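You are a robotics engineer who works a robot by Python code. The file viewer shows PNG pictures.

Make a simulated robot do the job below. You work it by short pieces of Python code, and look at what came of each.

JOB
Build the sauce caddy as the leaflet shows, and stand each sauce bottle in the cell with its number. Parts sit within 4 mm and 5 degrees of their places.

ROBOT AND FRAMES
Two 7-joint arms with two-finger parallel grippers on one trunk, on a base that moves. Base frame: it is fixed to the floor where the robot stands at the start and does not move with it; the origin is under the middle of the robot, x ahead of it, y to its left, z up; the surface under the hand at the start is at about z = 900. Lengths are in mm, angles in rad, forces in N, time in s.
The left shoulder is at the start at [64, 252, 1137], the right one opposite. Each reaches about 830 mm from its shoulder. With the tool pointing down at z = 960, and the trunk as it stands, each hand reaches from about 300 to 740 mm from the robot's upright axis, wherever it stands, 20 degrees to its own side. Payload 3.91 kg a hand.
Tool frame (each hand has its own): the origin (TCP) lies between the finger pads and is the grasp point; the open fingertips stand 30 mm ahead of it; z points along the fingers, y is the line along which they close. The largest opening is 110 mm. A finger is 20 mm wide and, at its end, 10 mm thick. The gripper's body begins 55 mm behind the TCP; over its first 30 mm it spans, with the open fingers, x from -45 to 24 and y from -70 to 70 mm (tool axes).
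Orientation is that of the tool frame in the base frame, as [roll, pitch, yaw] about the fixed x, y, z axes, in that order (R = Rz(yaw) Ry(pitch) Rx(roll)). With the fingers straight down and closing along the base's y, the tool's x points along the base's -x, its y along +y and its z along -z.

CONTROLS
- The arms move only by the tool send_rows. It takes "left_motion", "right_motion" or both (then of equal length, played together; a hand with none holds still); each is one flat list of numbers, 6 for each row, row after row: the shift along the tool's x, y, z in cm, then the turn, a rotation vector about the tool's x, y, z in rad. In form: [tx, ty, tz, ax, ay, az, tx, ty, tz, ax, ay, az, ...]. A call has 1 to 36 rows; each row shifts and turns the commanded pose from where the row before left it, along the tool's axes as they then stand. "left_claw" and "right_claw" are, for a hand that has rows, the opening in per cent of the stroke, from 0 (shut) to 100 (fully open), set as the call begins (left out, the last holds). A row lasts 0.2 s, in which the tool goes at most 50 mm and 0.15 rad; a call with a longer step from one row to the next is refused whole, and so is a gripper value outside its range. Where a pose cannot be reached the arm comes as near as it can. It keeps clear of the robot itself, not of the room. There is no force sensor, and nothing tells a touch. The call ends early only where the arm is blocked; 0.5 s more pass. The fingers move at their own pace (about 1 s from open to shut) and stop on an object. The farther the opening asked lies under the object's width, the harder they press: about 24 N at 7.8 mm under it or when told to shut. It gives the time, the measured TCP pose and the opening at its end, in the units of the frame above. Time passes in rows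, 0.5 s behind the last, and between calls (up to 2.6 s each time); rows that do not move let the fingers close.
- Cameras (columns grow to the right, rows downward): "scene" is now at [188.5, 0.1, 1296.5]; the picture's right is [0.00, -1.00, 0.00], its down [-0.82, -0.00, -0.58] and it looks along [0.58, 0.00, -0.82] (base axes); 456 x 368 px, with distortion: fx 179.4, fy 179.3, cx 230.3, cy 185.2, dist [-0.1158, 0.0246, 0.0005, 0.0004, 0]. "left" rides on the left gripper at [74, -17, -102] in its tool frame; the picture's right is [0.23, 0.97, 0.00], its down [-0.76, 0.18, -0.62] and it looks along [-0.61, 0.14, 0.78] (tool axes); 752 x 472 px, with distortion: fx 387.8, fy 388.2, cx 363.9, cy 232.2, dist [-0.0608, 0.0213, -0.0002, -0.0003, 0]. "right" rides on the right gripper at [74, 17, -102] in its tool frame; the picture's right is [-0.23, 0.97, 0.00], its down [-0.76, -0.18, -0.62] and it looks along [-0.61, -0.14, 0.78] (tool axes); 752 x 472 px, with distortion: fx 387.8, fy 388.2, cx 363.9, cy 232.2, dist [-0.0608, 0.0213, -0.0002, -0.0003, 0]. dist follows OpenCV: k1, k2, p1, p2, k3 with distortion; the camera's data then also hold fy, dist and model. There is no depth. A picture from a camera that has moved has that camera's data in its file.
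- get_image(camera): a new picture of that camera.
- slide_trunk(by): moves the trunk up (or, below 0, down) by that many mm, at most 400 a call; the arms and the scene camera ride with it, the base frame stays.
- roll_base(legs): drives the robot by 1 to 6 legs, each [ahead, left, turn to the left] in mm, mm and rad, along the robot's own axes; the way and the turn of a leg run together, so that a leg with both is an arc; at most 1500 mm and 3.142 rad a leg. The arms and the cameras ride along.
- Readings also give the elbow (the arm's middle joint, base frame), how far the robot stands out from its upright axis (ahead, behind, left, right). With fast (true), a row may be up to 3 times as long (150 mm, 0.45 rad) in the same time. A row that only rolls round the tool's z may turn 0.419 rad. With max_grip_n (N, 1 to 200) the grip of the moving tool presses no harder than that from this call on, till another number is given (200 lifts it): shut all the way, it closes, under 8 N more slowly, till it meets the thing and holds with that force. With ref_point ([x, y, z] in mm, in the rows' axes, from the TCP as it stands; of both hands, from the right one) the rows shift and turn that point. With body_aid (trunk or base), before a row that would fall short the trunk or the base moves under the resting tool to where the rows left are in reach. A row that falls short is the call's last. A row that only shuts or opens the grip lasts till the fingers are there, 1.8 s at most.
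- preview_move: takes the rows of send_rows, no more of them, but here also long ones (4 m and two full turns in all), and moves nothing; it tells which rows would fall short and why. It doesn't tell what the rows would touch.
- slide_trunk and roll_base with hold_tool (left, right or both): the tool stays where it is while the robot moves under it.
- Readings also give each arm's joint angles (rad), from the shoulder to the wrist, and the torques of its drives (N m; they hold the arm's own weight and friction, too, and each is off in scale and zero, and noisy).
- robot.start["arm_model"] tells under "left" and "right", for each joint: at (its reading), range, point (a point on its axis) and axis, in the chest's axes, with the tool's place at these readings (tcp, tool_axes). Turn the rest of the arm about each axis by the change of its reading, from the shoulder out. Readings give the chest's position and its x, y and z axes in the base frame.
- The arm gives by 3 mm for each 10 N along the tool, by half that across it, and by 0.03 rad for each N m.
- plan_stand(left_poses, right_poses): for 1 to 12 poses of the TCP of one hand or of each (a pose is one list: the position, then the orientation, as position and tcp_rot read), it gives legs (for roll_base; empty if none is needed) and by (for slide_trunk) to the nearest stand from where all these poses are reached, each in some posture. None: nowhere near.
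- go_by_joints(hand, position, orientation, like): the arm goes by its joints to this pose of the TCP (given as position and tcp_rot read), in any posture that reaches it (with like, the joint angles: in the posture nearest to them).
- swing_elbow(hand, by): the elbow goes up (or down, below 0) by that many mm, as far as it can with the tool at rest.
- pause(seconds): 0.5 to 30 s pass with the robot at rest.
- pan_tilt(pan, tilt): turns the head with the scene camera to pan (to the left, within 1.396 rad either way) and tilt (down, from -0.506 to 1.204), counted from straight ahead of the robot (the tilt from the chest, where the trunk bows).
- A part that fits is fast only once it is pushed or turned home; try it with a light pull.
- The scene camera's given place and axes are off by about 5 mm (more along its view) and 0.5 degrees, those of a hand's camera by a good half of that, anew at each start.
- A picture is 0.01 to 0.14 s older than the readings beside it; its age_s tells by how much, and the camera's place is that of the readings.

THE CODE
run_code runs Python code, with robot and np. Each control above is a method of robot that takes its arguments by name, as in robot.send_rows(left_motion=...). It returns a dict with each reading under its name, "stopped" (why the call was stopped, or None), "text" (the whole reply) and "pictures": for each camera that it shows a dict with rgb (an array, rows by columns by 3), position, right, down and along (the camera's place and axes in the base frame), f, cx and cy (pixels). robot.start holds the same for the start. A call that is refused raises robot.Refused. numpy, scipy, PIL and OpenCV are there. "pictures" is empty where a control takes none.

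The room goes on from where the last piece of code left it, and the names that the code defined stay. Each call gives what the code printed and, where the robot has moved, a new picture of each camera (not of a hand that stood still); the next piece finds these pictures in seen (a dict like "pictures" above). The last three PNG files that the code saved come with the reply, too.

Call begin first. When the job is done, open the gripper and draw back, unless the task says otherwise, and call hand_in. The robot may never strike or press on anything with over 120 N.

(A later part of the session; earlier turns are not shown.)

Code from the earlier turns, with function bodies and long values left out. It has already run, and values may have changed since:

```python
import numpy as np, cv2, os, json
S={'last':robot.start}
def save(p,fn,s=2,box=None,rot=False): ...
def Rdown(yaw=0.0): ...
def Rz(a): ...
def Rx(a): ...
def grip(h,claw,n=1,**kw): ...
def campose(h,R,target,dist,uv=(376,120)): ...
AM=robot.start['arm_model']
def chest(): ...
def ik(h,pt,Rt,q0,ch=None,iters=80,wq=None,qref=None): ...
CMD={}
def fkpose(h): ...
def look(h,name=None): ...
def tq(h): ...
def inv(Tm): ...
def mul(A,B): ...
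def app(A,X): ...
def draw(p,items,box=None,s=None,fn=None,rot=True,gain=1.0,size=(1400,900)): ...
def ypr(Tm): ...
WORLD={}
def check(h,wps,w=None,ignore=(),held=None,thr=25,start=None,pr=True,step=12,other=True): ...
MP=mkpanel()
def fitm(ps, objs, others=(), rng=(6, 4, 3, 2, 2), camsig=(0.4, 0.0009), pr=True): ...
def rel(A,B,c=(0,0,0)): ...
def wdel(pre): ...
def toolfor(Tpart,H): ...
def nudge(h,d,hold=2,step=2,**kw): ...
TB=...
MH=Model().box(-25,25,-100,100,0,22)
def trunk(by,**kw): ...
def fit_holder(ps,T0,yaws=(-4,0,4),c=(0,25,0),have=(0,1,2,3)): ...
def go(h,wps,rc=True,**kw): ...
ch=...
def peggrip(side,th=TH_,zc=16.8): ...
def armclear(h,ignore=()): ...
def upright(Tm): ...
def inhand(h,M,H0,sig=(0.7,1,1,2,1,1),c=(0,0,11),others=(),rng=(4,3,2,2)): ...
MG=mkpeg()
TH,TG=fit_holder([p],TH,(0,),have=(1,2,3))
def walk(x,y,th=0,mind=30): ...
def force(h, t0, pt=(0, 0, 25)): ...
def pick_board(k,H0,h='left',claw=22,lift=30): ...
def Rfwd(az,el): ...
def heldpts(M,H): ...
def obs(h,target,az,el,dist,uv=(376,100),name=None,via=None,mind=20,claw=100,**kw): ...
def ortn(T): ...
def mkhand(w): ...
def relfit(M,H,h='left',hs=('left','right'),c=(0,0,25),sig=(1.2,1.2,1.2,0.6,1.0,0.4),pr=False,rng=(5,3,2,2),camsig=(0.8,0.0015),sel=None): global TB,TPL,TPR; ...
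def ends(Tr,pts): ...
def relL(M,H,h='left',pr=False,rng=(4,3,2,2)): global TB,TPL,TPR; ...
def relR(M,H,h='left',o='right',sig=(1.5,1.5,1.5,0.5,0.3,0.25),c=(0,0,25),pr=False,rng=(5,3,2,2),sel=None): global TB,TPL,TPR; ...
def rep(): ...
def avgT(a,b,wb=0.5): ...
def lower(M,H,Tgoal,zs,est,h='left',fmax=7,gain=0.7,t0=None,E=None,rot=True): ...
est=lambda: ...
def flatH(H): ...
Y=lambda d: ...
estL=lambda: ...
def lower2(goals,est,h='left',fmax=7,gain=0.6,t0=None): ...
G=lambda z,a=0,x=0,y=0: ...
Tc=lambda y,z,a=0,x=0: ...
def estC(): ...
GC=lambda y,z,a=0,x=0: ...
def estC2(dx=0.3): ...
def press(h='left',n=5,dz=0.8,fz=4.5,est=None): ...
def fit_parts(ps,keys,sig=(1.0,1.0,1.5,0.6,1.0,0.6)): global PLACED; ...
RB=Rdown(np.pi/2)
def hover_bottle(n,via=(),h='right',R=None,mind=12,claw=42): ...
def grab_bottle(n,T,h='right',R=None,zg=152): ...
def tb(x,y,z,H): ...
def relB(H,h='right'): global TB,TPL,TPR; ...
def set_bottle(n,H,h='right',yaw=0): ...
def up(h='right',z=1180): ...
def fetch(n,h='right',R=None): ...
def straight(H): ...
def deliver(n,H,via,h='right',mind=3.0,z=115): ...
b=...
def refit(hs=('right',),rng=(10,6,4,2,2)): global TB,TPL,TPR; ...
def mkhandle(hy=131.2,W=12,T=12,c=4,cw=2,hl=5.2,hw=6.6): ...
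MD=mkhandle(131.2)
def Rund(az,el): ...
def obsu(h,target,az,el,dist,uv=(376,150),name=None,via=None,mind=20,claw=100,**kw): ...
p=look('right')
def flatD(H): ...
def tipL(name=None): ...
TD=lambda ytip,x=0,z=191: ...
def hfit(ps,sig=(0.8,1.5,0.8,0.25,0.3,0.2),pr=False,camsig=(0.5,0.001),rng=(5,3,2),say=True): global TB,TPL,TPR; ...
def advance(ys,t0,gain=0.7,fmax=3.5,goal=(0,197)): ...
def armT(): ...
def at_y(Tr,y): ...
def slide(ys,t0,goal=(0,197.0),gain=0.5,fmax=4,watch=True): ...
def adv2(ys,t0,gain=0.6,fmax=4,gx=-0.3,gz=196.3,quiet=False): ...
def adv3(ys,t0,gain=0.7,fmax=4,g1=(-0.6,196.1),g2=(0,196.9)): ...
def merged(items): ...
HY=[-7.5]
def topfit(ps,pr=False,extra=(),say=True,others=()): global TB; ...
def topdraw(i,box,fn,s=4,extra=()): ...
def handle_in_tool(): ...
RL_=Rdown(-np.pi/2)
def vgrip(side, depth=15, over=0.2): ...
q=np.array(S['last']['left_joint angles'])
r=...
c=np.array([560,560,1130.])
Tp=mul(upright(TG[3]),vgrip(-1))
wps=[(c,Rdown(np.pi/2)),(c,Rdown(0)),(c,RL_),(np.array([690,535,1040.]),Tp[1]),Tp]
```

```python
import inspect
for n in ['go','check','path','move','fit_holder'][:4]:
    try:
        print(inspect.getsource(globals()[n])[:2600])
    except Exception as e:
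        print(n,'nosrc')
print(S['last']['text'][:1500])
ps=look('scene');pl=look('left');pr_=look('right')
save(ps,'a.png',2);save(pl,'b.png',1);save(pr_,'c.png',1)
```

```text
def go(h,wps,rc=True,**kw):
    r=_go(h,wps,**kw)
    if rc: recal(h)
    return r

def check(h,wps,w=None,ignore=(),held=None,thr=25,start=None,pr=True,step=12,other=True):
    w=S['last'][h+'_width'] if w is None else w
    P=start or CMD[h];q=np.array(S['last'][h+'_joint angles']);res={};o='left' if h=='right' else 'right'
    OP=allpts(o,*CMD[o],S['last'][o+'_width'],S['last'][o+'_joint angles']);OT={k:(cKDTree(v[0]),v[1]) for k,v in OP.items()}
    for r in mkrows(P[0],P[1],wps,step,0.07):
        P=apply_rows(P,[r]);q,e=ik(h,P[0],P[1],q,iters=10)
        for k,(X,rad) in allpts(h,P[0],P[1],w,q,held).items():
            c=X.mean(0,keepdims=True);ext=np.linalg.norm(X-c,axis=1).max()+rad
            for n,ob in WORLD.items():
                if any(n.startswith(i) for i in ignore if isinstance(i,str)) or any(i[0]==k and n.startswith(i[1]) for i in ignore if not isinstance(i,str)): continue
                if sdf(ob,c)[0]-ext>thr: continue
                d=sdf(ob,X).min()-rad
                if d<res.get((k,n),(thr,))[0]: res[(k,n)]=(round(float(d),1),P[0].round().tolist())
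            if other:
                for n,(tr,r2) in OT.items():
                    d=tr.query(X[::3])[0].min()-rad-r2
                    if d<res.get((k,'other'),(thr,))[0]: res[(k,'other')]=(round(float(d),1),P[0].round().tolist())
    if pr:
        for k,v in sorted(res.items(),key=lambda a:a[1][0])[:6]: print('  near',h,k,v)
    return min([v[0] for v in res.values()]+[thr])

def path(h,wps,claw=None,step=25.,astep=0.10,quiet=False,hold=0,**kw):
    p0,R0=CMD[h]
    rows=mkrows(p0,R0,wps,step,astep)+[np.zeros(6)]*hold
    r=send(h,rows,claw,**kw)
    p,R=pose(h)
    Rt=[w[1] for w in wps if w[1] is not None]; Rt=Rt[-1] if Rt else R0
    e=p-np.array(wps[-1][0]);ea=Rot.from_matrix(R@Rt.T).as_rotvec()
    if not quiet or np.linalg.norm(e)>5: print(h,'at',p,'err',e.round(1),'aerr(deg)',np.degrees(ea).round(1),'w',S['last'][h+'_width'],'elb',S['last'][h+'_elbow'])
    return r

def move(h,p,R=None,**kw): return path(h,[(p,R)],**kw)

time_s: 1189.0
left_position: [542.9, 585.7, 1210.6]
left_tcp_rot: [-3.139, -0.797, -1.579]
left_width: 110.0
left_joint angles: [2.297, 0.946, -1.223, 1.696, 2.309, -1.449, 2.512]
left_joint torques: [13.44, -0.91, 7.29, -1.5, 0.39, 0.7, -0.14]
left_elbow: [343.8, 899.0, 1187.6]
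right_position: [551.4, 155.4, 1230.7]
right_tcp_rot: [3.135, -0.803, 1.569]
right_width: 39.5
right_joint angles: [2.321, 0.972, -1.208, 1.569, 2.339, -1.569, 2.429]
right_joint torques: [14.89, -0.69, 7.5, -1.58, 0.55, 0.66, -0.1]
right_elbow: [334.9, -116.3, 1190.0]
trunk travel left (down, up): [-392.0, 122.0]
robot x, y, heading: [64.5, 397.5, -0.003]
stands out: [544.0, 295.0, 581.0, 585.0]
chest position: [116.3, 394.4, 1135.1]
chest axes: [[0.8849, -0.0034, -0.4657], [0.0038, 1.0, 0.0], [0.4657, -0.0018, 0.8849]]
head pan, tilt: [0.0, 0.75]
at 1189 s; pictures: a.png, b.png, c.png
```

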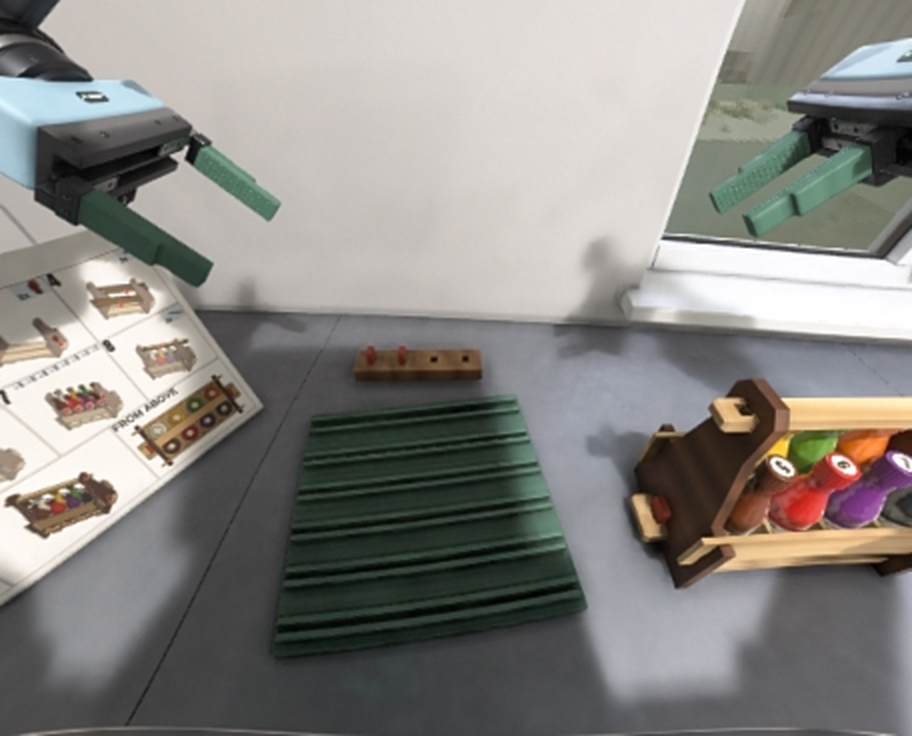

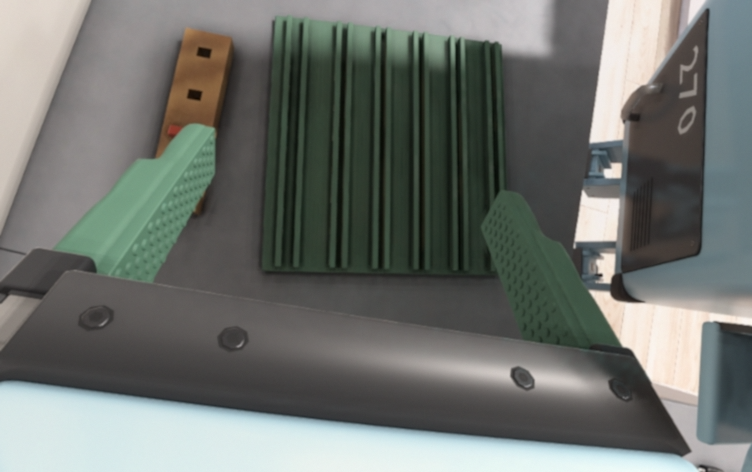

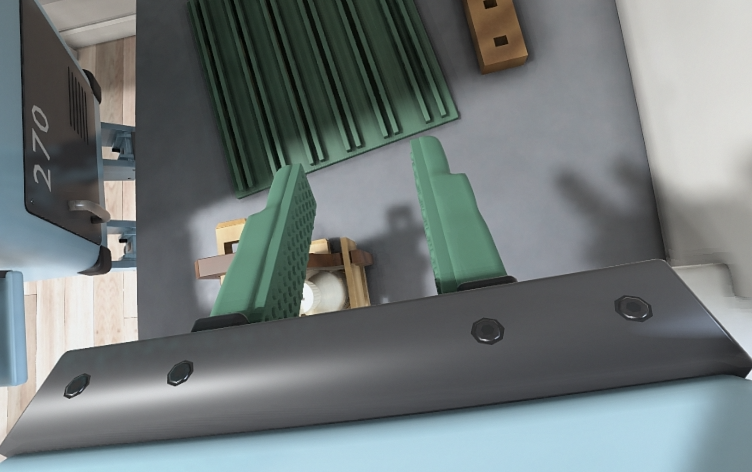

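```python
c=np.array([560,560,1130.])
Tp=mul(upright(TG[3]),vgrip(-1));print(Tp[0],ypr(Tp))
wps=[(c,Rdown(np.pi/2)),(c,Rdown(0)),(c,RL_),(np.array([690,535,1040.]),Tp[1])]
go('left',wps,claw=40,mind=15,hold=1)
print(S['last']['left_joint angles'])
p=look('left');save(p,'a.png',1)
```

```text
[701.0028425  529.50745785 959.21366515] p [701.   529.51 959.21] rpy(deg) [180.     0.    90.95]
left at [ 690.1  535.6 1039. ] err [ 0.1  0.6 -1. ] aerr(deg) [-0.1  0.   0.3] w 43.2 elb [455.5, 730.4, 1191.0]
[2.253, 0.342, -1.613, 1.112, 1.731, -1.677, -0.771]
at 1199 s; pictures: scene, left, a.png
```

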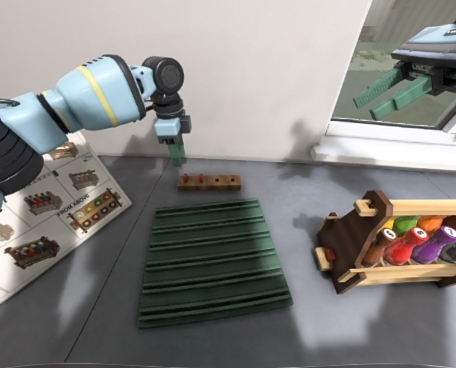

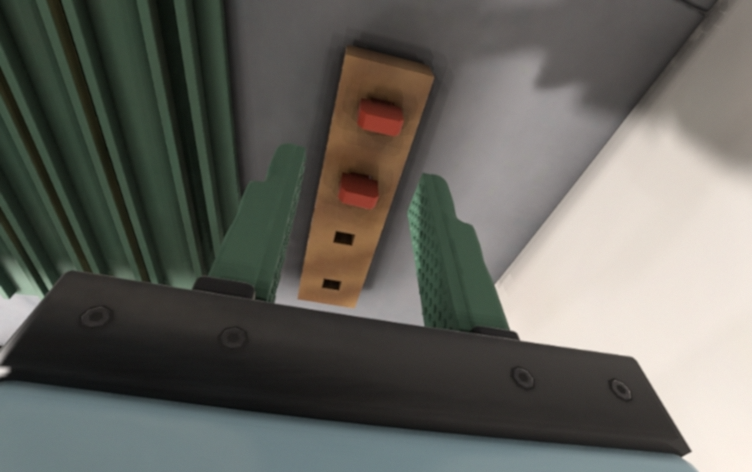

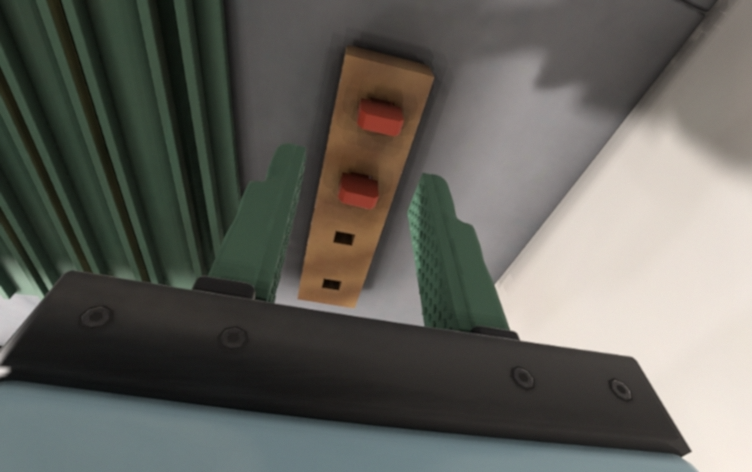

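```python
p1=p
go('left',[(Tp[0]+[0,0,40],Tp[1])],mind=10,hold=2)
p2=look('left')
TH2,TG2=fit_holder([p1,p2],TH,yaws=(0,),have=(2,3))
print([ypr(t) for t in TG2 if t is not None])
draw(p2,[(MH,TH2),(MG,TG2[2]),(MG,TG2[3])],(250,20,520,320),3,'a.png')
```

```text
left at [ 700.9  530.7 1000.2] err [-0.1  1.2  1. ] aerr(deg) [-0.1  0.1  0.3] w 43.2 elb [459.3, 719.2, 1176.8]
2 pt [-0.43 24.83 22.  ] rot(deg) [-0.47 -0.02 -1.63]
3 pt [ 0.38 74.86 22.01] rot(deg) [0.05 0.01 0.5 ]
200 p [702.62 459.13 900.57] rpy(deg) [-0.    0.    1.29]
['p [701.63 483.94 922.57] rpy(deg) [-0.47 -0.02 -0.33]', 'p [701.32 533.98 922.58] rpy(deg) [0.05 0.01 1.79]']
at 1200 s; pictures: scene, left, a.png
```

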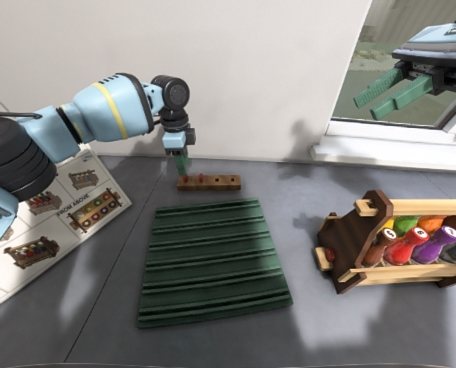

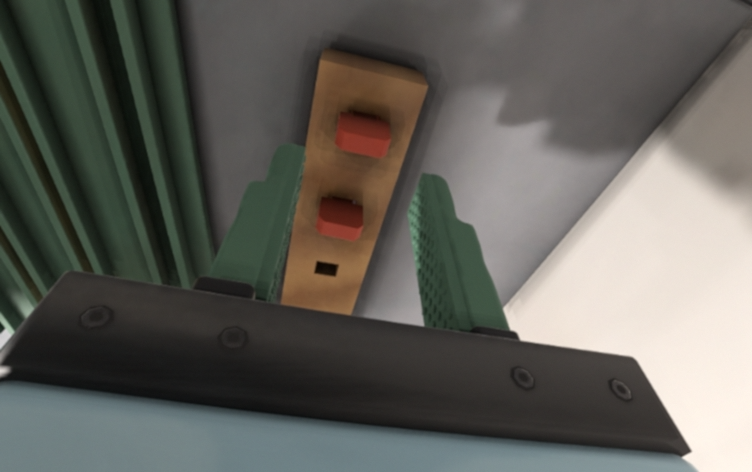

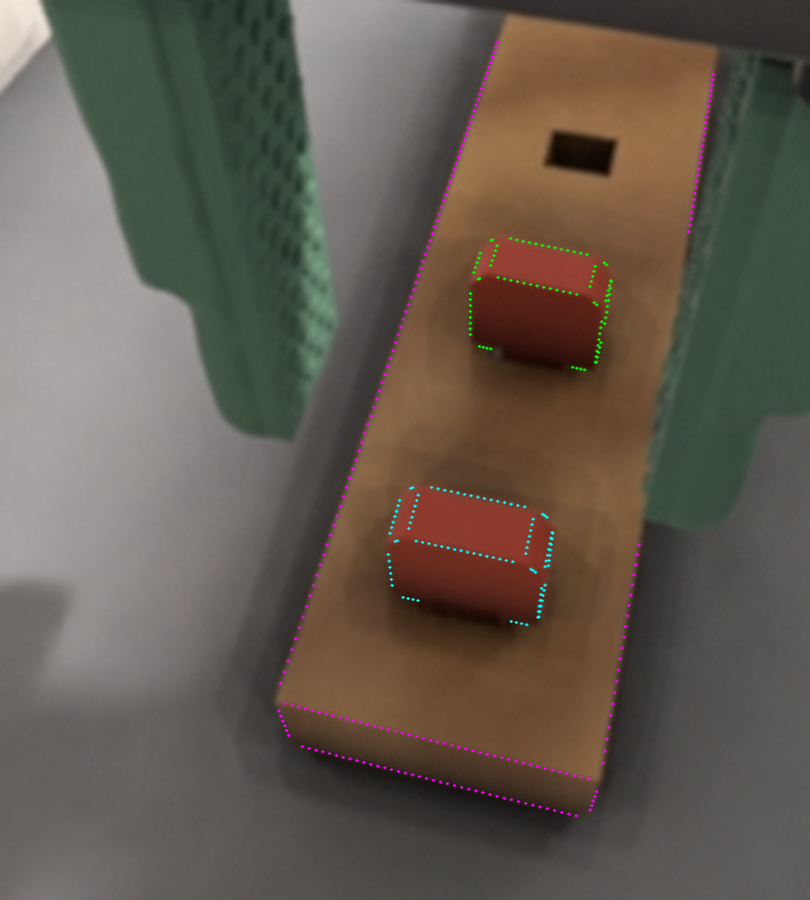

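```python
TH=TH2;TG=TG2
Tp=mul(upright(TG[3]),vgrip(-1,over=0.7))
go('left',[(Tp[0]+[0,0,18],Tp[1])],claw=32,mind=2,hold=2,ignore=('peg3',))
go('left',[(Tp[0],Tp[1])],mind=2,hold=2,step=6,ignore=('peg3',))
p=look('left')
TH3,TG3=fit_holder([p],TH,yaws=(0,),have=(2,3))
print('tool in peg',rel(TG3[3],p['tool']),'want',vgrip(-1,over=0.7)[0])
draw(p,[(MH,TH3),(MG,TG3[2]),(MG,TG3[3])],(250,20,520,320),3,'a.png')
```

```text
left at [701.  531.6 976. ] err [-0.5  2.5 -1.6] aerr(deg) [-0.1  0.1 -0.1] w 35.7 elb [459.3, 721.0, 1165.0]
  near left ('finger', 'holder') (7.4, [701.0, 529.0, 960.0])
left at [701.4 529.6 959.7] err [-0.1  0.5  0.1] aerr(deg) [-0.1  0.1 -0.1] w 35.7 elb [461.1, 721.5, 1154.4]
2 pt [-0.34 24.89 21.99] rot(deg) [-0.2  -0.01 -0.66]
3 pt [ 0.46 74.82 22.02] rot(deg) [0.12 0.   0.19]
71 p [702.63 459.52 900.66] rpy(deg) [-0.    0.    1.34]
tool in peg pt [ 0.25 -5.18 36.77] rot(deg) [126.98 127.43  -0.22] want [ 0.   -4.85 37.  ]
at 1202 s; pictures: scene, left, a.png
```

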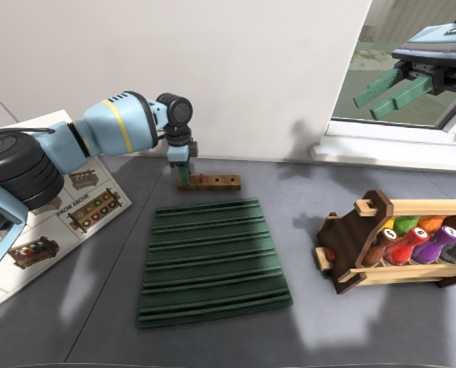

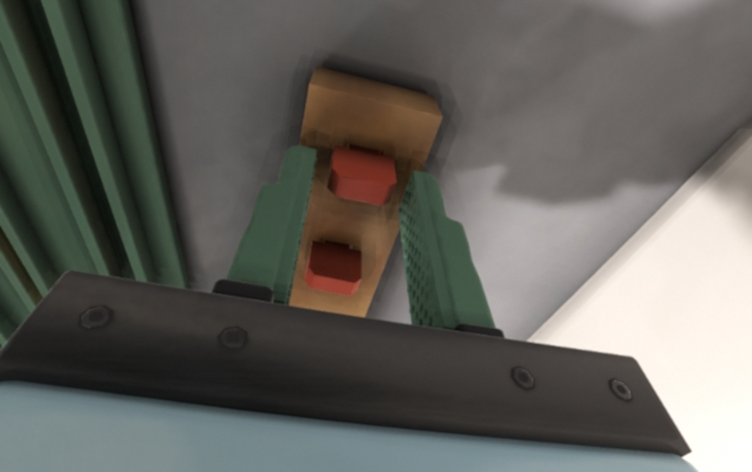

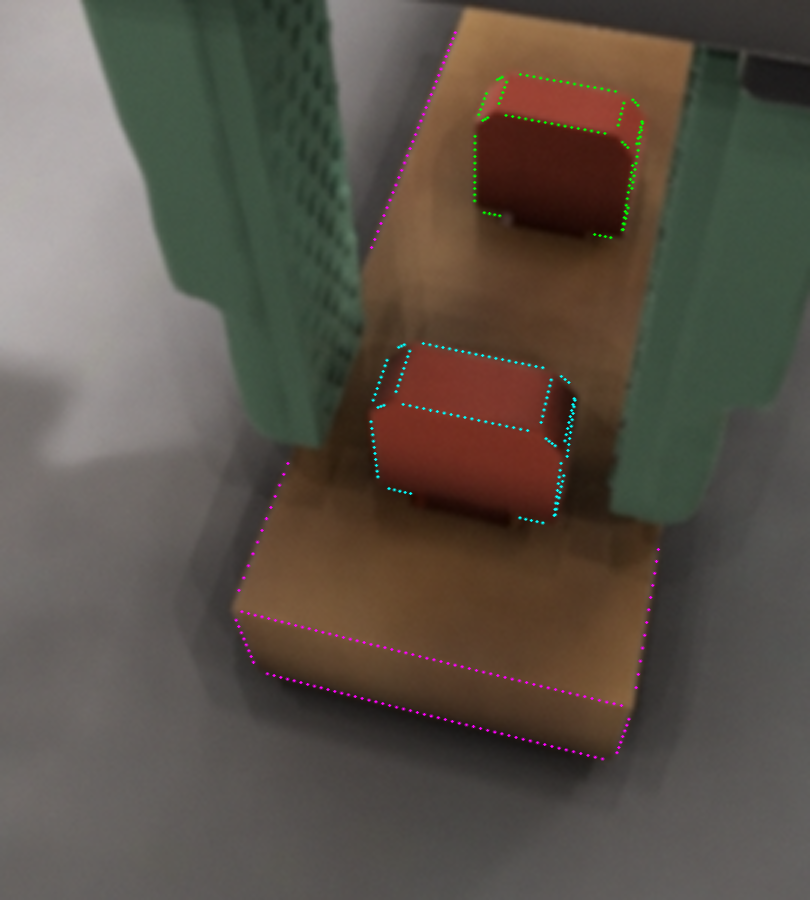

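```python
H0=mul(inv(p['tool']),TG3[3])
grip('left',23,2);grip('left',0,2)
HG,p=inhand('left',MG,H0);print(ypr(HG))
t0=tq('left')
for dz in (3,5,8):
    nudge('left',[0,0,dz],step=2);print(force('left',t0))
nudge('left',[0,0,25],step=5)
HG,p=inhand('left',MG,HG);print(ypr(HG),S['last']['left_width'])
draw(p,[(MG,mul(p['tool'],HG)),(MH,TH3),(MG,TG3[2])],(250,20,520,320),3,'a.png')
```

```text
left w 25.7
left w 22.8
inhand n 33 0.23 vs guess pt [ 0.2  -0.05 11.22] rot(deg) [-0.23  0.02  0.02]
p [ 5.2  -0.02 36.54] rpy(deg) [179.94   0.01  90.18]
[-0.1 -0.1  0.1]
[-0.1  0.2  0.2]
[-0.4  0.1  0.8]
inhand n 43 0.2 vs guess pt [-0.03  0.09 10.98] rot(deg) [0.01 0.03 0.05]
p [ 5.29 -0.05 36.56] rpy(deg) [179.95  -0.02  90.13] 22.8
at 1209 s; pictures: scene, left, a.png
```

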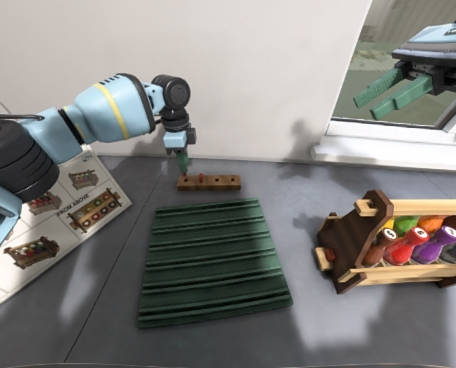

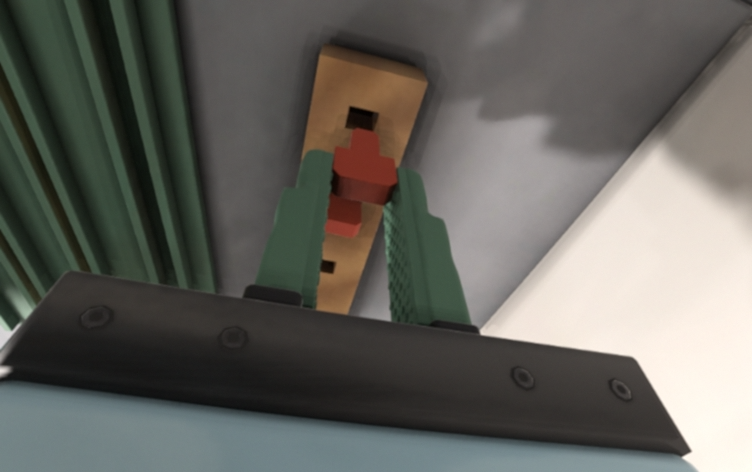

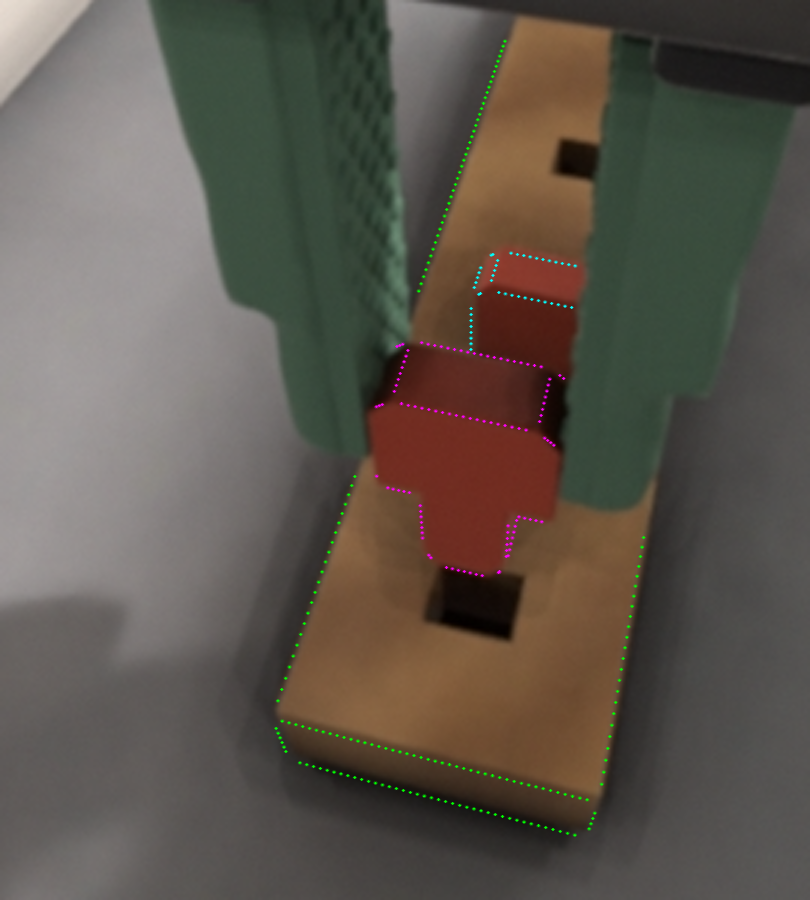

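```python
wdel('peg3');TG[3]=None;TG[2]=TG3[2];TH=TH3
HELD=heldpts(MG,HG)
go('left',[((690,535,1080),None),((540,540,1225),RL_)],held=HELD,mind=15)
trunk(110,hold_tool='both')
print(CMD['left'][0],CMD['right'][0],S['last']['left_joint angles'],S['last']['right_joint angles'])
```

```text
left at [ 539.2  538.4 1226.7] err [-0.8 -1.6  1.7] aerr(deg) [ 0.1 -0.  -0.1] w 22.8 elb [388.4, 779.3, 1298.0]
chest [62.4, 395.8, 1252.6] [0.9842, -0.0038, -0.1771] [-502.0, 12.0]
[ 541.49739453  538.84361426 1223.76786955] [ 552.56720482  155.99738817 1228.03593979] [2.199, 0.517, -1.724, 1.552, 1.962, -1.656, -0.55] [1.857, 0.981, -1.396, 1.548, 2.29, -1.372, 2.182]
at 1214 s; pictures: scene, left
```

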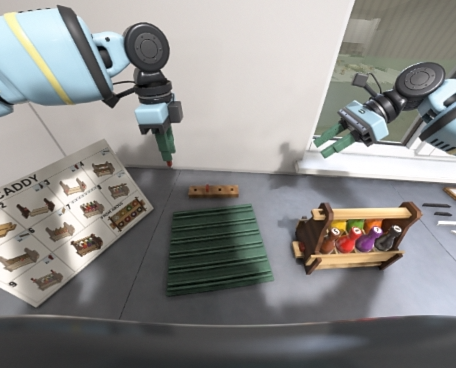

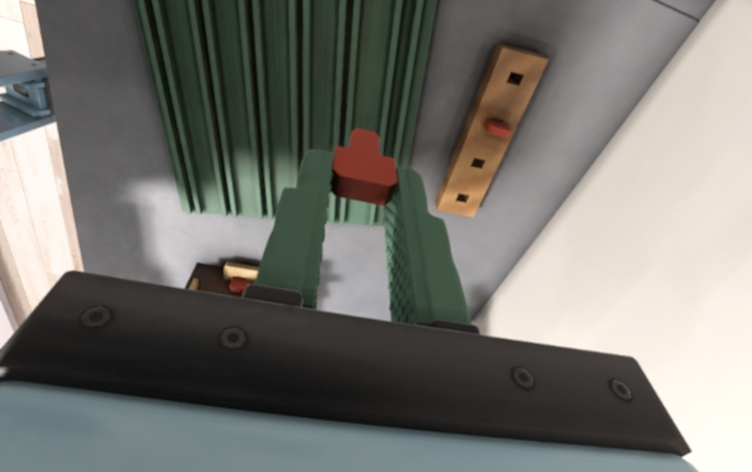

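```python
c=np.array([520,110,1245.])
go('right',[(c,Rdown(-np.pi/2)),(c,Rdown(0)),(c,RB)],mind=30)
print(S['last']['right_joint angles'])
goal=lambda s,z:toolfor(mul(TB,(np.array([0,s*131.3,z]),np.eye(3))),HG)
print(goal(-1,202)[0],ypr(goal(-1,202)))
ch=chest();print(ch)
b=np.array(S['last']['robot x, y, heading'])
for sx,sy in [(20,-20),(40,-30),(10,49),(50,0),(0,-60)]:
    off=np.array([sx-b[0],sy-b[1],0]);q=S['last']['left_joint angles']
    P0=CMD['left'][0]
    for z in (270,202):
        g=goal(-1,z)
        for s in np.linspace(0,1,8):
            q,e=ik('left',P0+(g[0]-off-P0)*s,g[1],q)
        P0=g[0]-off
        print((sx,sy),z,np.round(q,2),round(e,4))
print(AM['left']['range'])
```

```text
Traceback (most recent call last):
  File "code224", line 2, in <module>
    go('right',[(c,Rdown(-np.pi/2)),(c,Rdown(0)),(c,RB)],mind=30)
    ~~^^^^^^^^^^^^^^^^^^^^^^^^^^^^^^^^^^^^^^^^^^^^^^^^^^^^^^^^^^^
  File "code89", line 7, in go
    r=_go(h,wps,**kw)
  File "code58", line 61, in go
    if d<mind: raise RuntimeError('too near: %s'%d)
               ^^^^^^^^^^^^^^^^^^^^^^^^^^^^^^^^^^^^
RuntimeError: too near: 25
at 1214 s; pictures: none, as the robot has not moved
```

```python
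c=np.array([520,110,1245.])
go('right',[(c,Rdown(-np.pi/2)),(c,Rdown(0)),(c,RB)],mind=20)
print(S['last']['right_joint angles'])
goal=lambda s,z:toolfor(mul(TB,(np.array([0,s*131.3,z]),np.eye(3))),HG)
print(goal(-1,202)[0],ypr(goal(-1,202)))
b=np.array(S['last']['robot x, y, heading'])
for sx,sy in [(20,-20),(40,-30),(10,49),(50,0),(0,-60)]:
    off=np.array([sx-b[0],sy-b[1],0]);q=S['last']['left_joint angles']
    P0=CMD['left'][0]
    for z in (270,202):
        g=goal(-1,z)
        for s in np.linspace(0,1,8):
            q,e=ik('left',P0+(g[0]-off-P0)*s,g[1],q)
        P0=g[0]-off
        print((sx,sy),z,np.round(q,2),round(e,4))
print(AM['left']['range'])
```

```text
right at [ 519.8  109.6 1245.9] err [-0.2 -0.4  0.9] aerr(deg) [-0.2 -0.4  0.1] w 39.5 elb [302.1, -90.3, 1343.3]
[2.157, 0.859, -1.566, 1.662, 1.862, -1.852, -0.733]
[ 438.73005581  -90.84499699 1140.71855589] p [ 438.73  -90.84 1140.72] rpy(deg) [-179.94   -0.04   89.96]
(20, -20) 270 [ 2.19  0.01 -1.68  1.37  2.02 -1.57 -0.23] 0.0
(20, -20) 202 [ 2.1   0.02 -1.75  1.45  1.94 -1.45 -0.19] 0.0
(40, -30) 270 [ 2.21  0.05 -1.67  1.48  2.03 -1.55 -0.17] 0.0
(40, -30) 202 [ 2.12  0.06 -1.75  1.56  1.94 -1.43 -0.13] 0.0
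(10, 49) 270 [ 2.17 -0.23 -1.67  1.04  2.02 -1.61 -0.31] 0.0
(10, 49) 202 [ 2.08 -0.21 -1.75  1.14  1.96 -1.49 -0.26] 0.0
(50, 0) 270 [ 2.21 -0.03 -1.66  1.42  2.04 -1.55 -0.15] 0.0001
(50, 0) 202 [ 2.12 -0.03 -1.74  1.5   1.96 -1.43 -0.1 ] 0.0
(0, -60) 270 [ 2.19  0.11 -1.69  1.41  2.01 -1.58 -0.29] 0.0
(0, -60) 202 [ 2.1   0.12 -1.76  1.49  1.92 -1.46 -0.25] 0.0
[[-1.15192, 2.96706], [-0.40143, 2.56563], [-2.56563, 2.56563], [0.03491, 2.51327], [-2.86234, 2.86234], [-2.00713, 2.00713], [-3.00197, 3.00197]]
at 1224 s; pictures: scene, right
```

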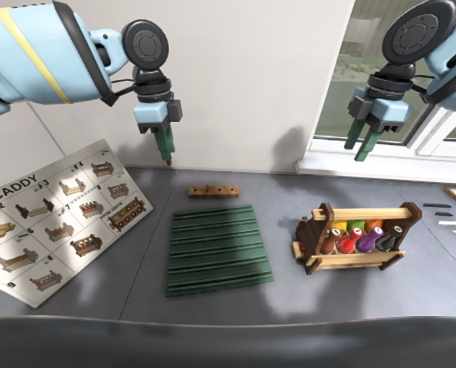

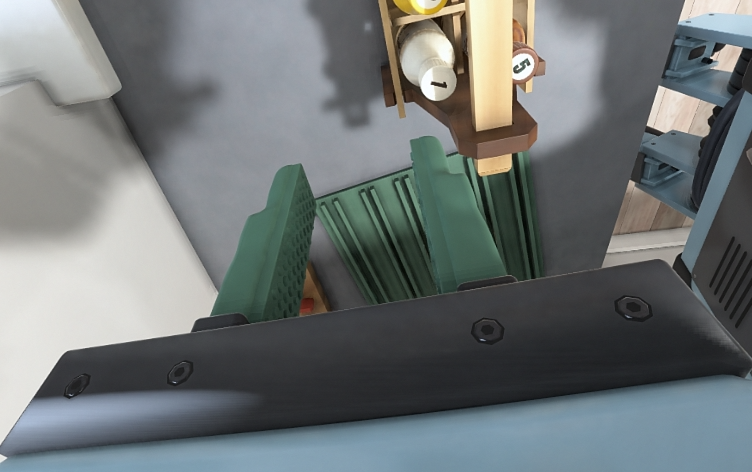

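```python
walk(20,-20,mind=25)
print(S['last']['robot x, y, heading'],CMD['left'][0],CMD['right'][0])
go('right',[((439,-215,1200),RB)],mind=20,claw=100,hold=2)
ps=refit(('right','left'))
r=topfit([look('right'),look('left')],others=[(MG,mul(fkpose('left'),HG))])
topdraw(0,(200,0,600,300),'a.png',2.5)
```

```text
robot [24.0, -31.5, -0.001] chest [18.9, -29.0, 1252.5]
[23.9, -31.7, -0.001] [ 495.47077784  113.68906039 1226.0357408 ] [ 474.83179679 -316.79441712 1246.79739462]
right at [ 436.5 -216.6 1199.6] err [-2.5 -1.6 -0.4] aerr(deg) [ 0.  -0.1  0. ] w 110.0 elb [290.5, -482.1, 1341.0]
TB p [438.98  45.23 900.43] rpy(deg) [-0.01  0.08 -0.48] change [ 0.2 -0.5 -1.7] [242, 221] 0.27
handle p [ -0.2   -0.67 189.87] rpy(deg) [-0.  -0.  -0.2] | outer faces at the handle: L 125.2 R -123.8 | hole inner edges: L 125.3 R -126.7
at 1230 s; pictures: scene, right, left, a.png
```

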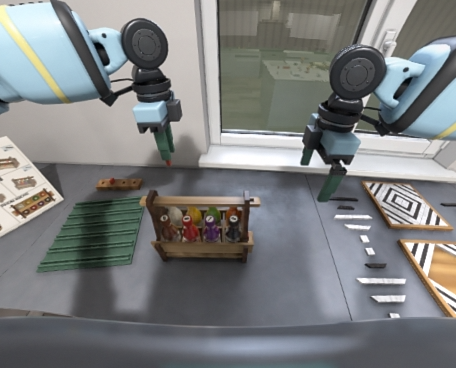

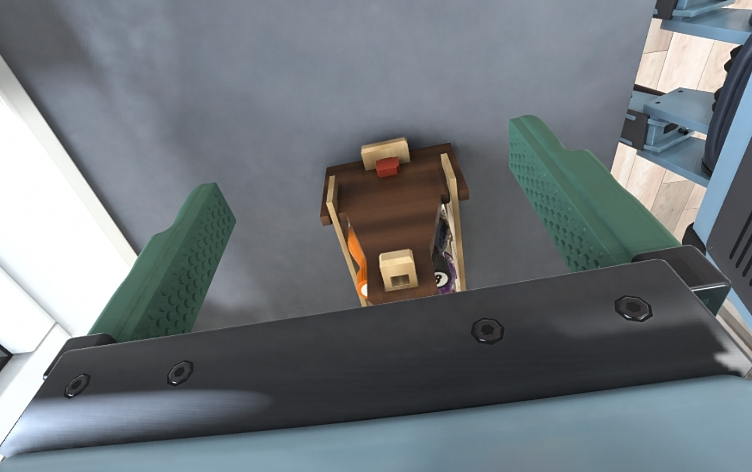

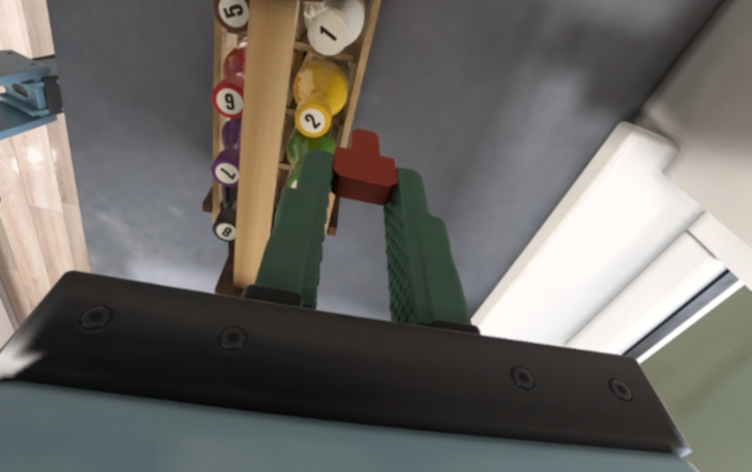

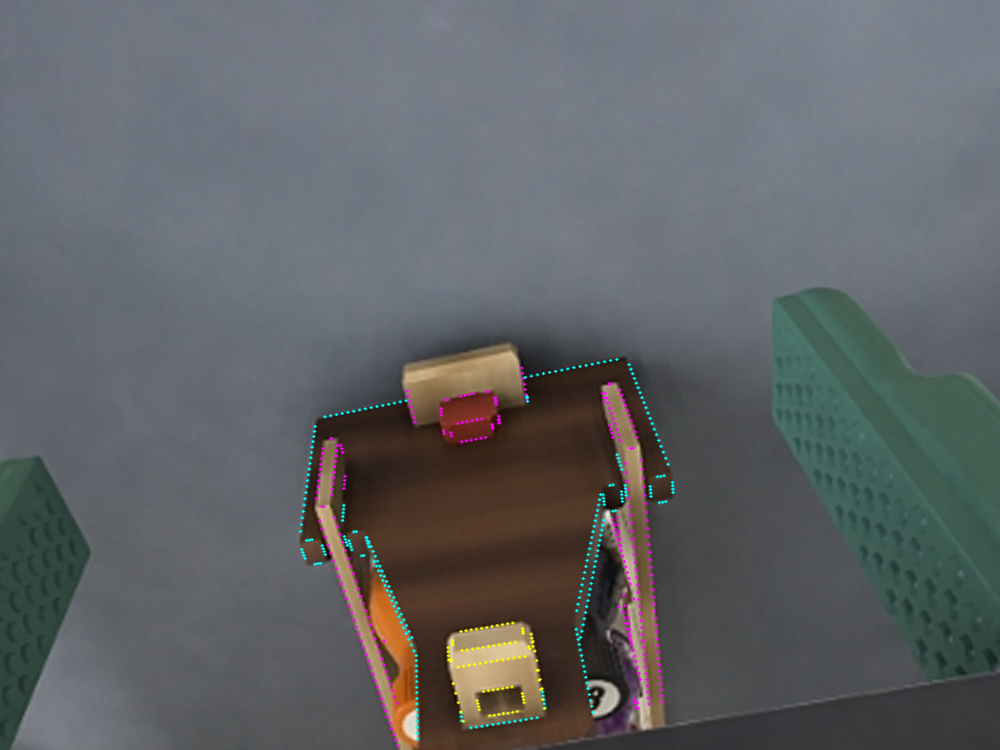

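```python
hole=app(TB,np.array([[0,-131.3,208.]]))[0]
Ro=Rz(np.radians(-35))@Rx(np.radians(20))@RB
t=campose('right',Ro,hole,250,(376,170));print(t,Ro[:,2])
go('right',[(t,Ro)],mind=20,hold=1)
print(S['last']['right_joint angles'])
g=toolfor(mul(TB,(np.array([0,HY[0]-131.3,262]),np.eye(3))),HG)
go('left',[((g[0][0],g[0][1]+60,1225),g[1]),g],held=HELD,mind=15,hold=2)
HG,p=inhand('left',MG,HG)
pr_=look('right');save(pr_,'a.png',1.5)
```

```text
[ 387.69508995 -155.49628982 1202.39427788] [ 0.19617469  0.2801665  -0.93969262]
right at [ 389.1 -154.  1201.9] err [ 1.4  1.5 -0.5] aerr(deg) [ 0.1  0.2 -0.2] w 110.0 elb [272.3, -500.2, 1336.4]
[2.108, 0.806, -1.522, 2.183, 1.801, -1.358, 0.454]
  near left ('body', 'other') (4.2, [439.0, -92.0, 1199.0])
  near left ('held', 'PR_4') (19.4, [439.0, -92.0, 1199.0])
Traceback (most recent call last):
  File "code227", line 7, in <module>
    go('left',[((g[0][0],g[0][1]+60,1225),g[1]),g],held=HELD,mind=15,hold=2)
    ~~^^^^^^^^^^^^^^^^^^^^^^^^^^^^^^^^^^^^^^^^^^^^^^^^^^^^^^^^^^^^^^^^^^^^^^
  File "code89", line 7, in go
    r=_go(h,wps,**kw)
  File "code58", line 61, in go
    if d<mind: raise RuntimeError('too near: %s'%d)
               ^^^^^^^^^^^^^^^^^^^^^^^^^^^^^^^^^^^^
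RuntimeError: too near: 4.2
at 1232 s; pictures: scene, right
```

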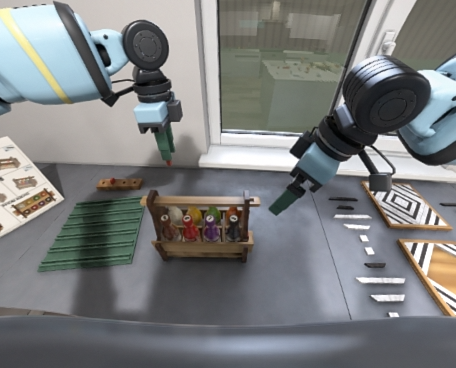

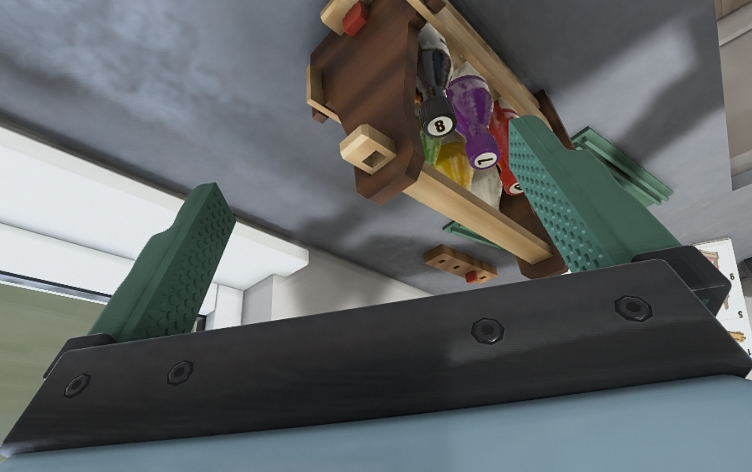

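```python
Ro=Rz(np.radians(-28))@Rx(np.radians(32))@RB
t=campose('right',Ro,hole,280,(376,190));print(t,Ro[:,2])
go('right',[(t,Ro)],mind=20,hold=1)
print(S['last']['right_joint angles'])
g=toolfor(mul(TB,(np.array([0,HY[0]-131.3,262]),np.eye(3))),HG)
g0=toolfor(mul(TB,(np.array([0,HY[0]-131.3,202]),np.eye(3))),HG)
check('left',[((g[0][0],g[0][1]+60,1225),g[1]),g,g0],held=HELD)
go('left',[((g[0][0],g[0][1]+60,1225),g[1]),g],held=HELD,mind=15,hold=2)
HG,p=inhand('left',MG,HG)
pr_=look('right');save(pr_,'a.png',1.5)
```

```text
[ 368.6733491  -202.91053754 1184.23871595] [ 0.24878203  0.46789094 -0.8480481 ]
right at [ 370.5 -201.1 1183.7] err [ 1.8  1.8 -0.5] aerr(deg) [-0.3 -0.  -0.1] w 110.0 elb [205.0, -572.7, 1293.1]
[1.99, 1.117, -1.47, 2.36, 1.759, -1.171, 0.201]
  near left ('held', 'in_handle') (-5.5, [439.0, -92.0, 1149.0])
  near left ('finger', 'PR_4') (1.2, [439.0, -92.0, 1149.0])
  near left ('held', 'PR_4') (1.6, [439.0, -92.0, 1159.0])
  near left ('finger', 'in_handle') (7.0, [439.0, -92.0, 1139.0])
  near left ('held', 'PR_3') (14.4, [439.0, -92.0, 1139.0])
  near left ('held', 'PR_4') (19.4, [439.0, -92.0, 1199.0])
left at [ 440.   -92.3 1201.2] err [ 1.3 -0.6  1.7] aerr(deg) [0.  0.1 0.1] w 22.8 elb [344.8, 202.4, 1383.2]
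inhand n 44 0.32 vs guess pt [-0.02 -0.22 10.95] rot(deg) [-0.55  0.02 -0.01]
at 1236 s; pictures: scene, right, left, a.png
```

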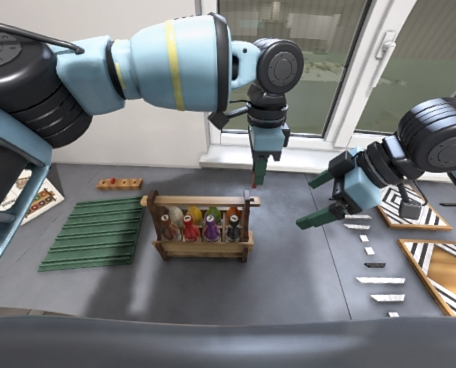

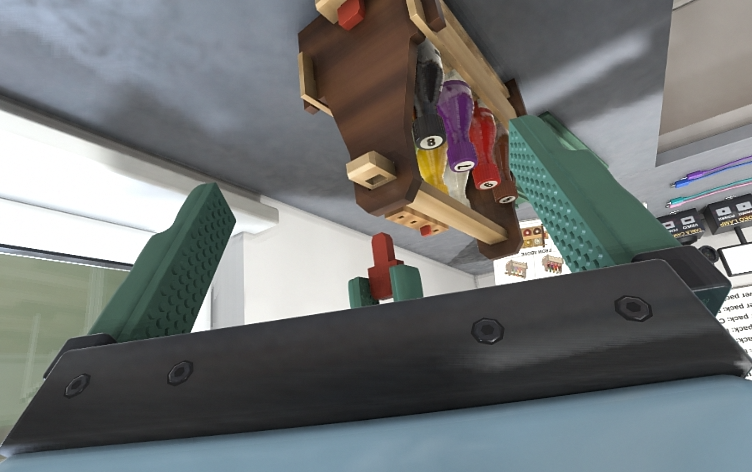

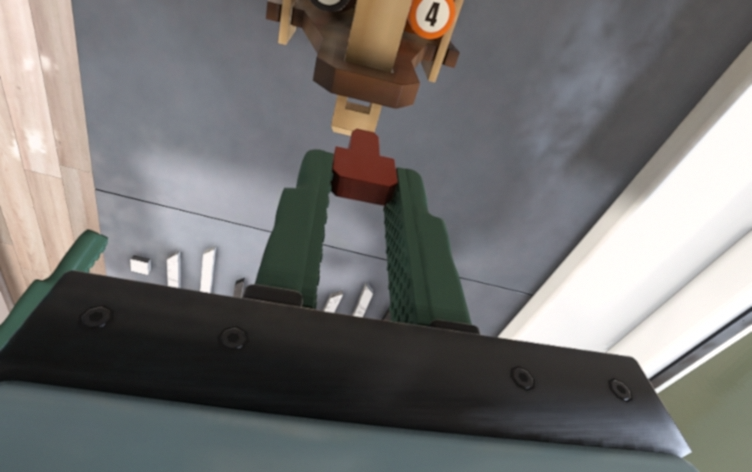

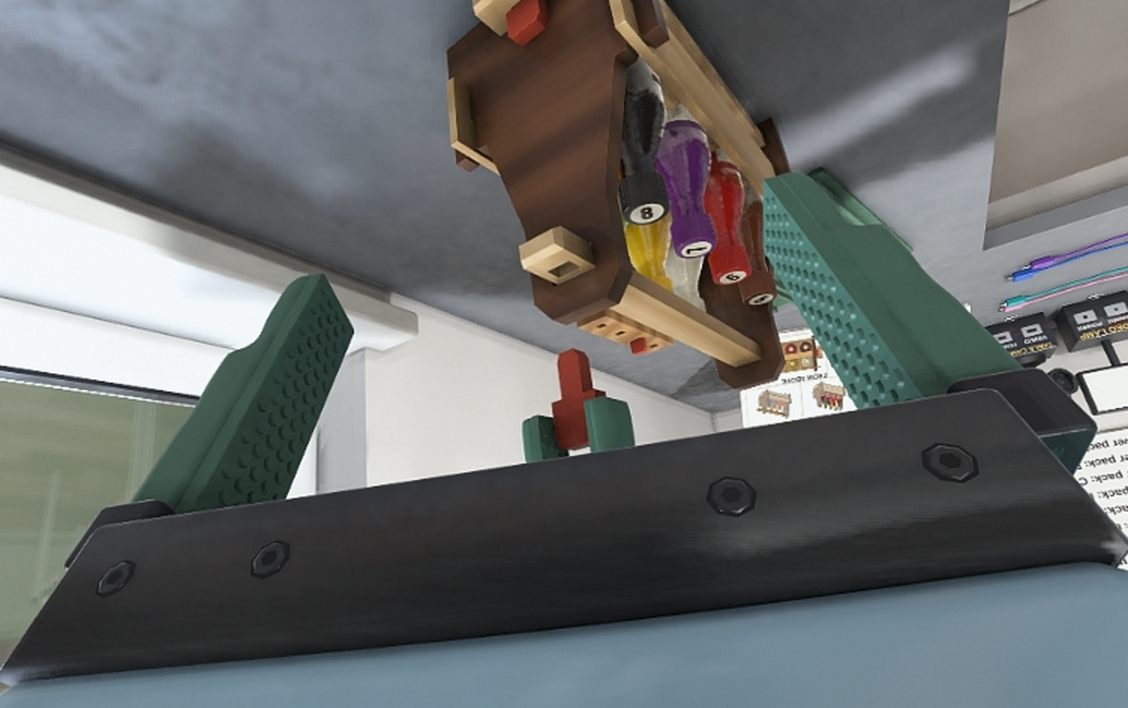

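```python
def pegest(side,say=False,hs=('left','right')):
    ps=[look(h) for h in hs];tool=ortn(fkpose('left'));Tw=ortn(mul(tool,HG))
    r=topfit(ps,extra=[dict(M=MG,T=Tw,sig=(1,1,1,0.7,0.5,0.5),c=(0,0,0))],say=say,others=[(mkhand(S['last']['left_width']),tool)])
    Hd=mul(inv(TB),r[3]);hc=app(Hd,np.array([[0,side*131.2,12.]]))[0]
    T=mul(inv(TB),ortn(r[4]));pegest.hc=hc;pegest.Tk=mul(inv(TB),Tw)
    pegest.tip=app(T,np.array([[0,0,-21.]]))[0]-hc
    print('  hole',hc.round(1),'tip-hole',pegest.tip.round(1),'kin',(pegest.Tk[0]-T[0]).round(1),'faces %.1f %.1f'%(topfit.yl,topfit.yr))
    return T
T=pegest(-1,True);print(ypr(T))
topdraw(0,(270,20,470,220),'a.png',4);topdraw(1,(280,110,480,310),'b.png',4)
```

```text
handle p [ -0.32   0.05 189.25] rpy(deg) [ 0.01 -0.   -0.08] | outer faces at the handle: L 124.7 R -123.8 | hole inner edges: L 126.0 R -126.0
  hole [  -0.5 -131.2  201.2] tip-hole [ 1.9 -0.9 41.9] kin [-0.  -0.3 -0.8] faces 124.7 -123.8
p [   1.36 -131.8   264.14] rpy(deg) [-0.6  -0.02  0.09]
at 1236 s; pictures: a.png, b.png
```

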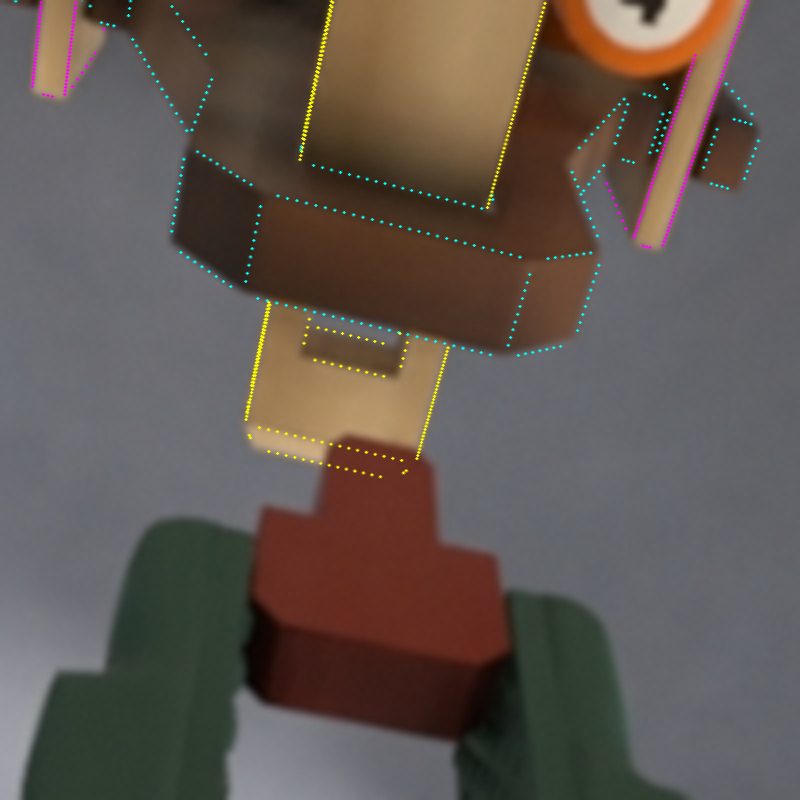

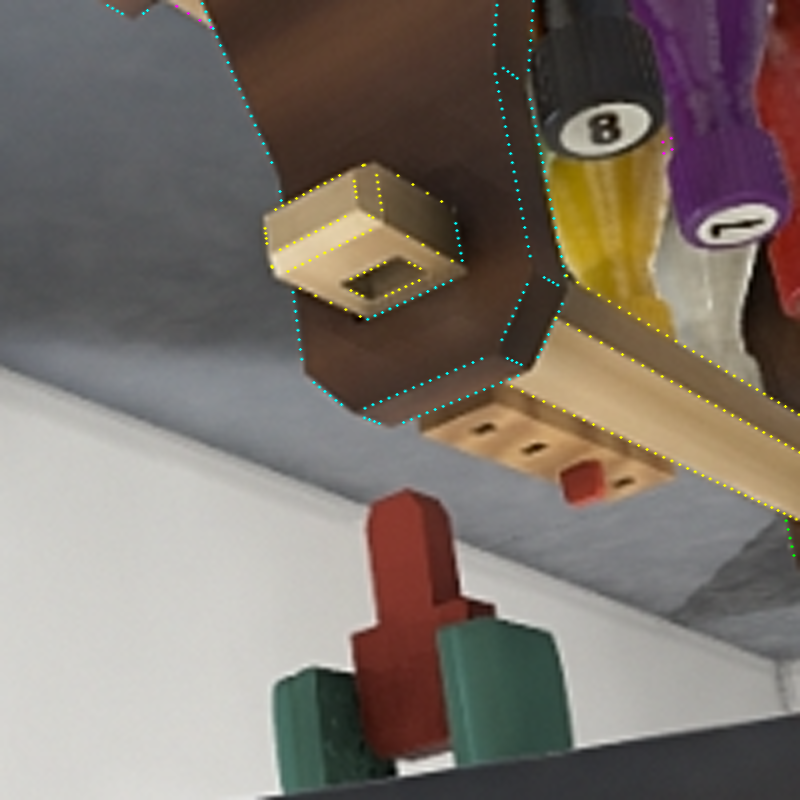

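```python
def pegdown(side,zs,fmax=5,g=0.8,t0=None,dy=0):
    t0=tq('left') if t0 is None else t0
    for z in zs:
        e=pegest.tip
        nudge('left',TB[1]@np.array([-g*e[0],-g*(e[1]-dy),z-e[2]]),step=3)
        F=force('left',t0);T=pegest(side);print(z,ypr(T),'F',F)
        if np.linalg.norm(F)>fmax: print('force stop');break
    return T
def pegdraw():
    for i,(box,fn) in enumerate([((270,20,470,220),'a.png'),((280,110,480,310),'b.png')]):
        r=topfit.r;draw(topfit.ps[i],[(MD,r[3]),(MG,r[4]),(MP,r[1]),(MP,r[2])],box,4,fn)
T=pegdown(-1,[24,12,3]);pegdraw()
```

```text
hole [  -0.4 -131.2  201.1] tip-hole [ 0.  -1.4 22.1] kin [-0.2 -0.5 -1.2] faces 124.8 -123.8
24 p [  -0.43 -132.38  244.24] rpy(deg) [-0.52  0.03  0.03] F [ 0.1 -0.1 -0.9]
  hole [  -0.5 -131.3  201.2] tip-hole [-0.5  0.9 12.1] kin [-0.2 -0.8 -0.6] faces 124.8 -123.9
12 p [  -0.98 -130.11  234.29] rpy(deg) [-0.55  0.    0.  ] F [ 0.   0.  -1.1]
  hole [  -0.4 -131.1  201.1] tip-hole [-0.2 -1.   2.7] kin [-0.6 -1.1 -0.6] faces 124.7 -123.8
3 p [  -0.58 -131.94  224.82] rpy(deg) [-0.63  0.04 -0.02] F [-0.  -0.1 -0.6]
at 1240 s; pictures: scene, left, a.png, b.png
```

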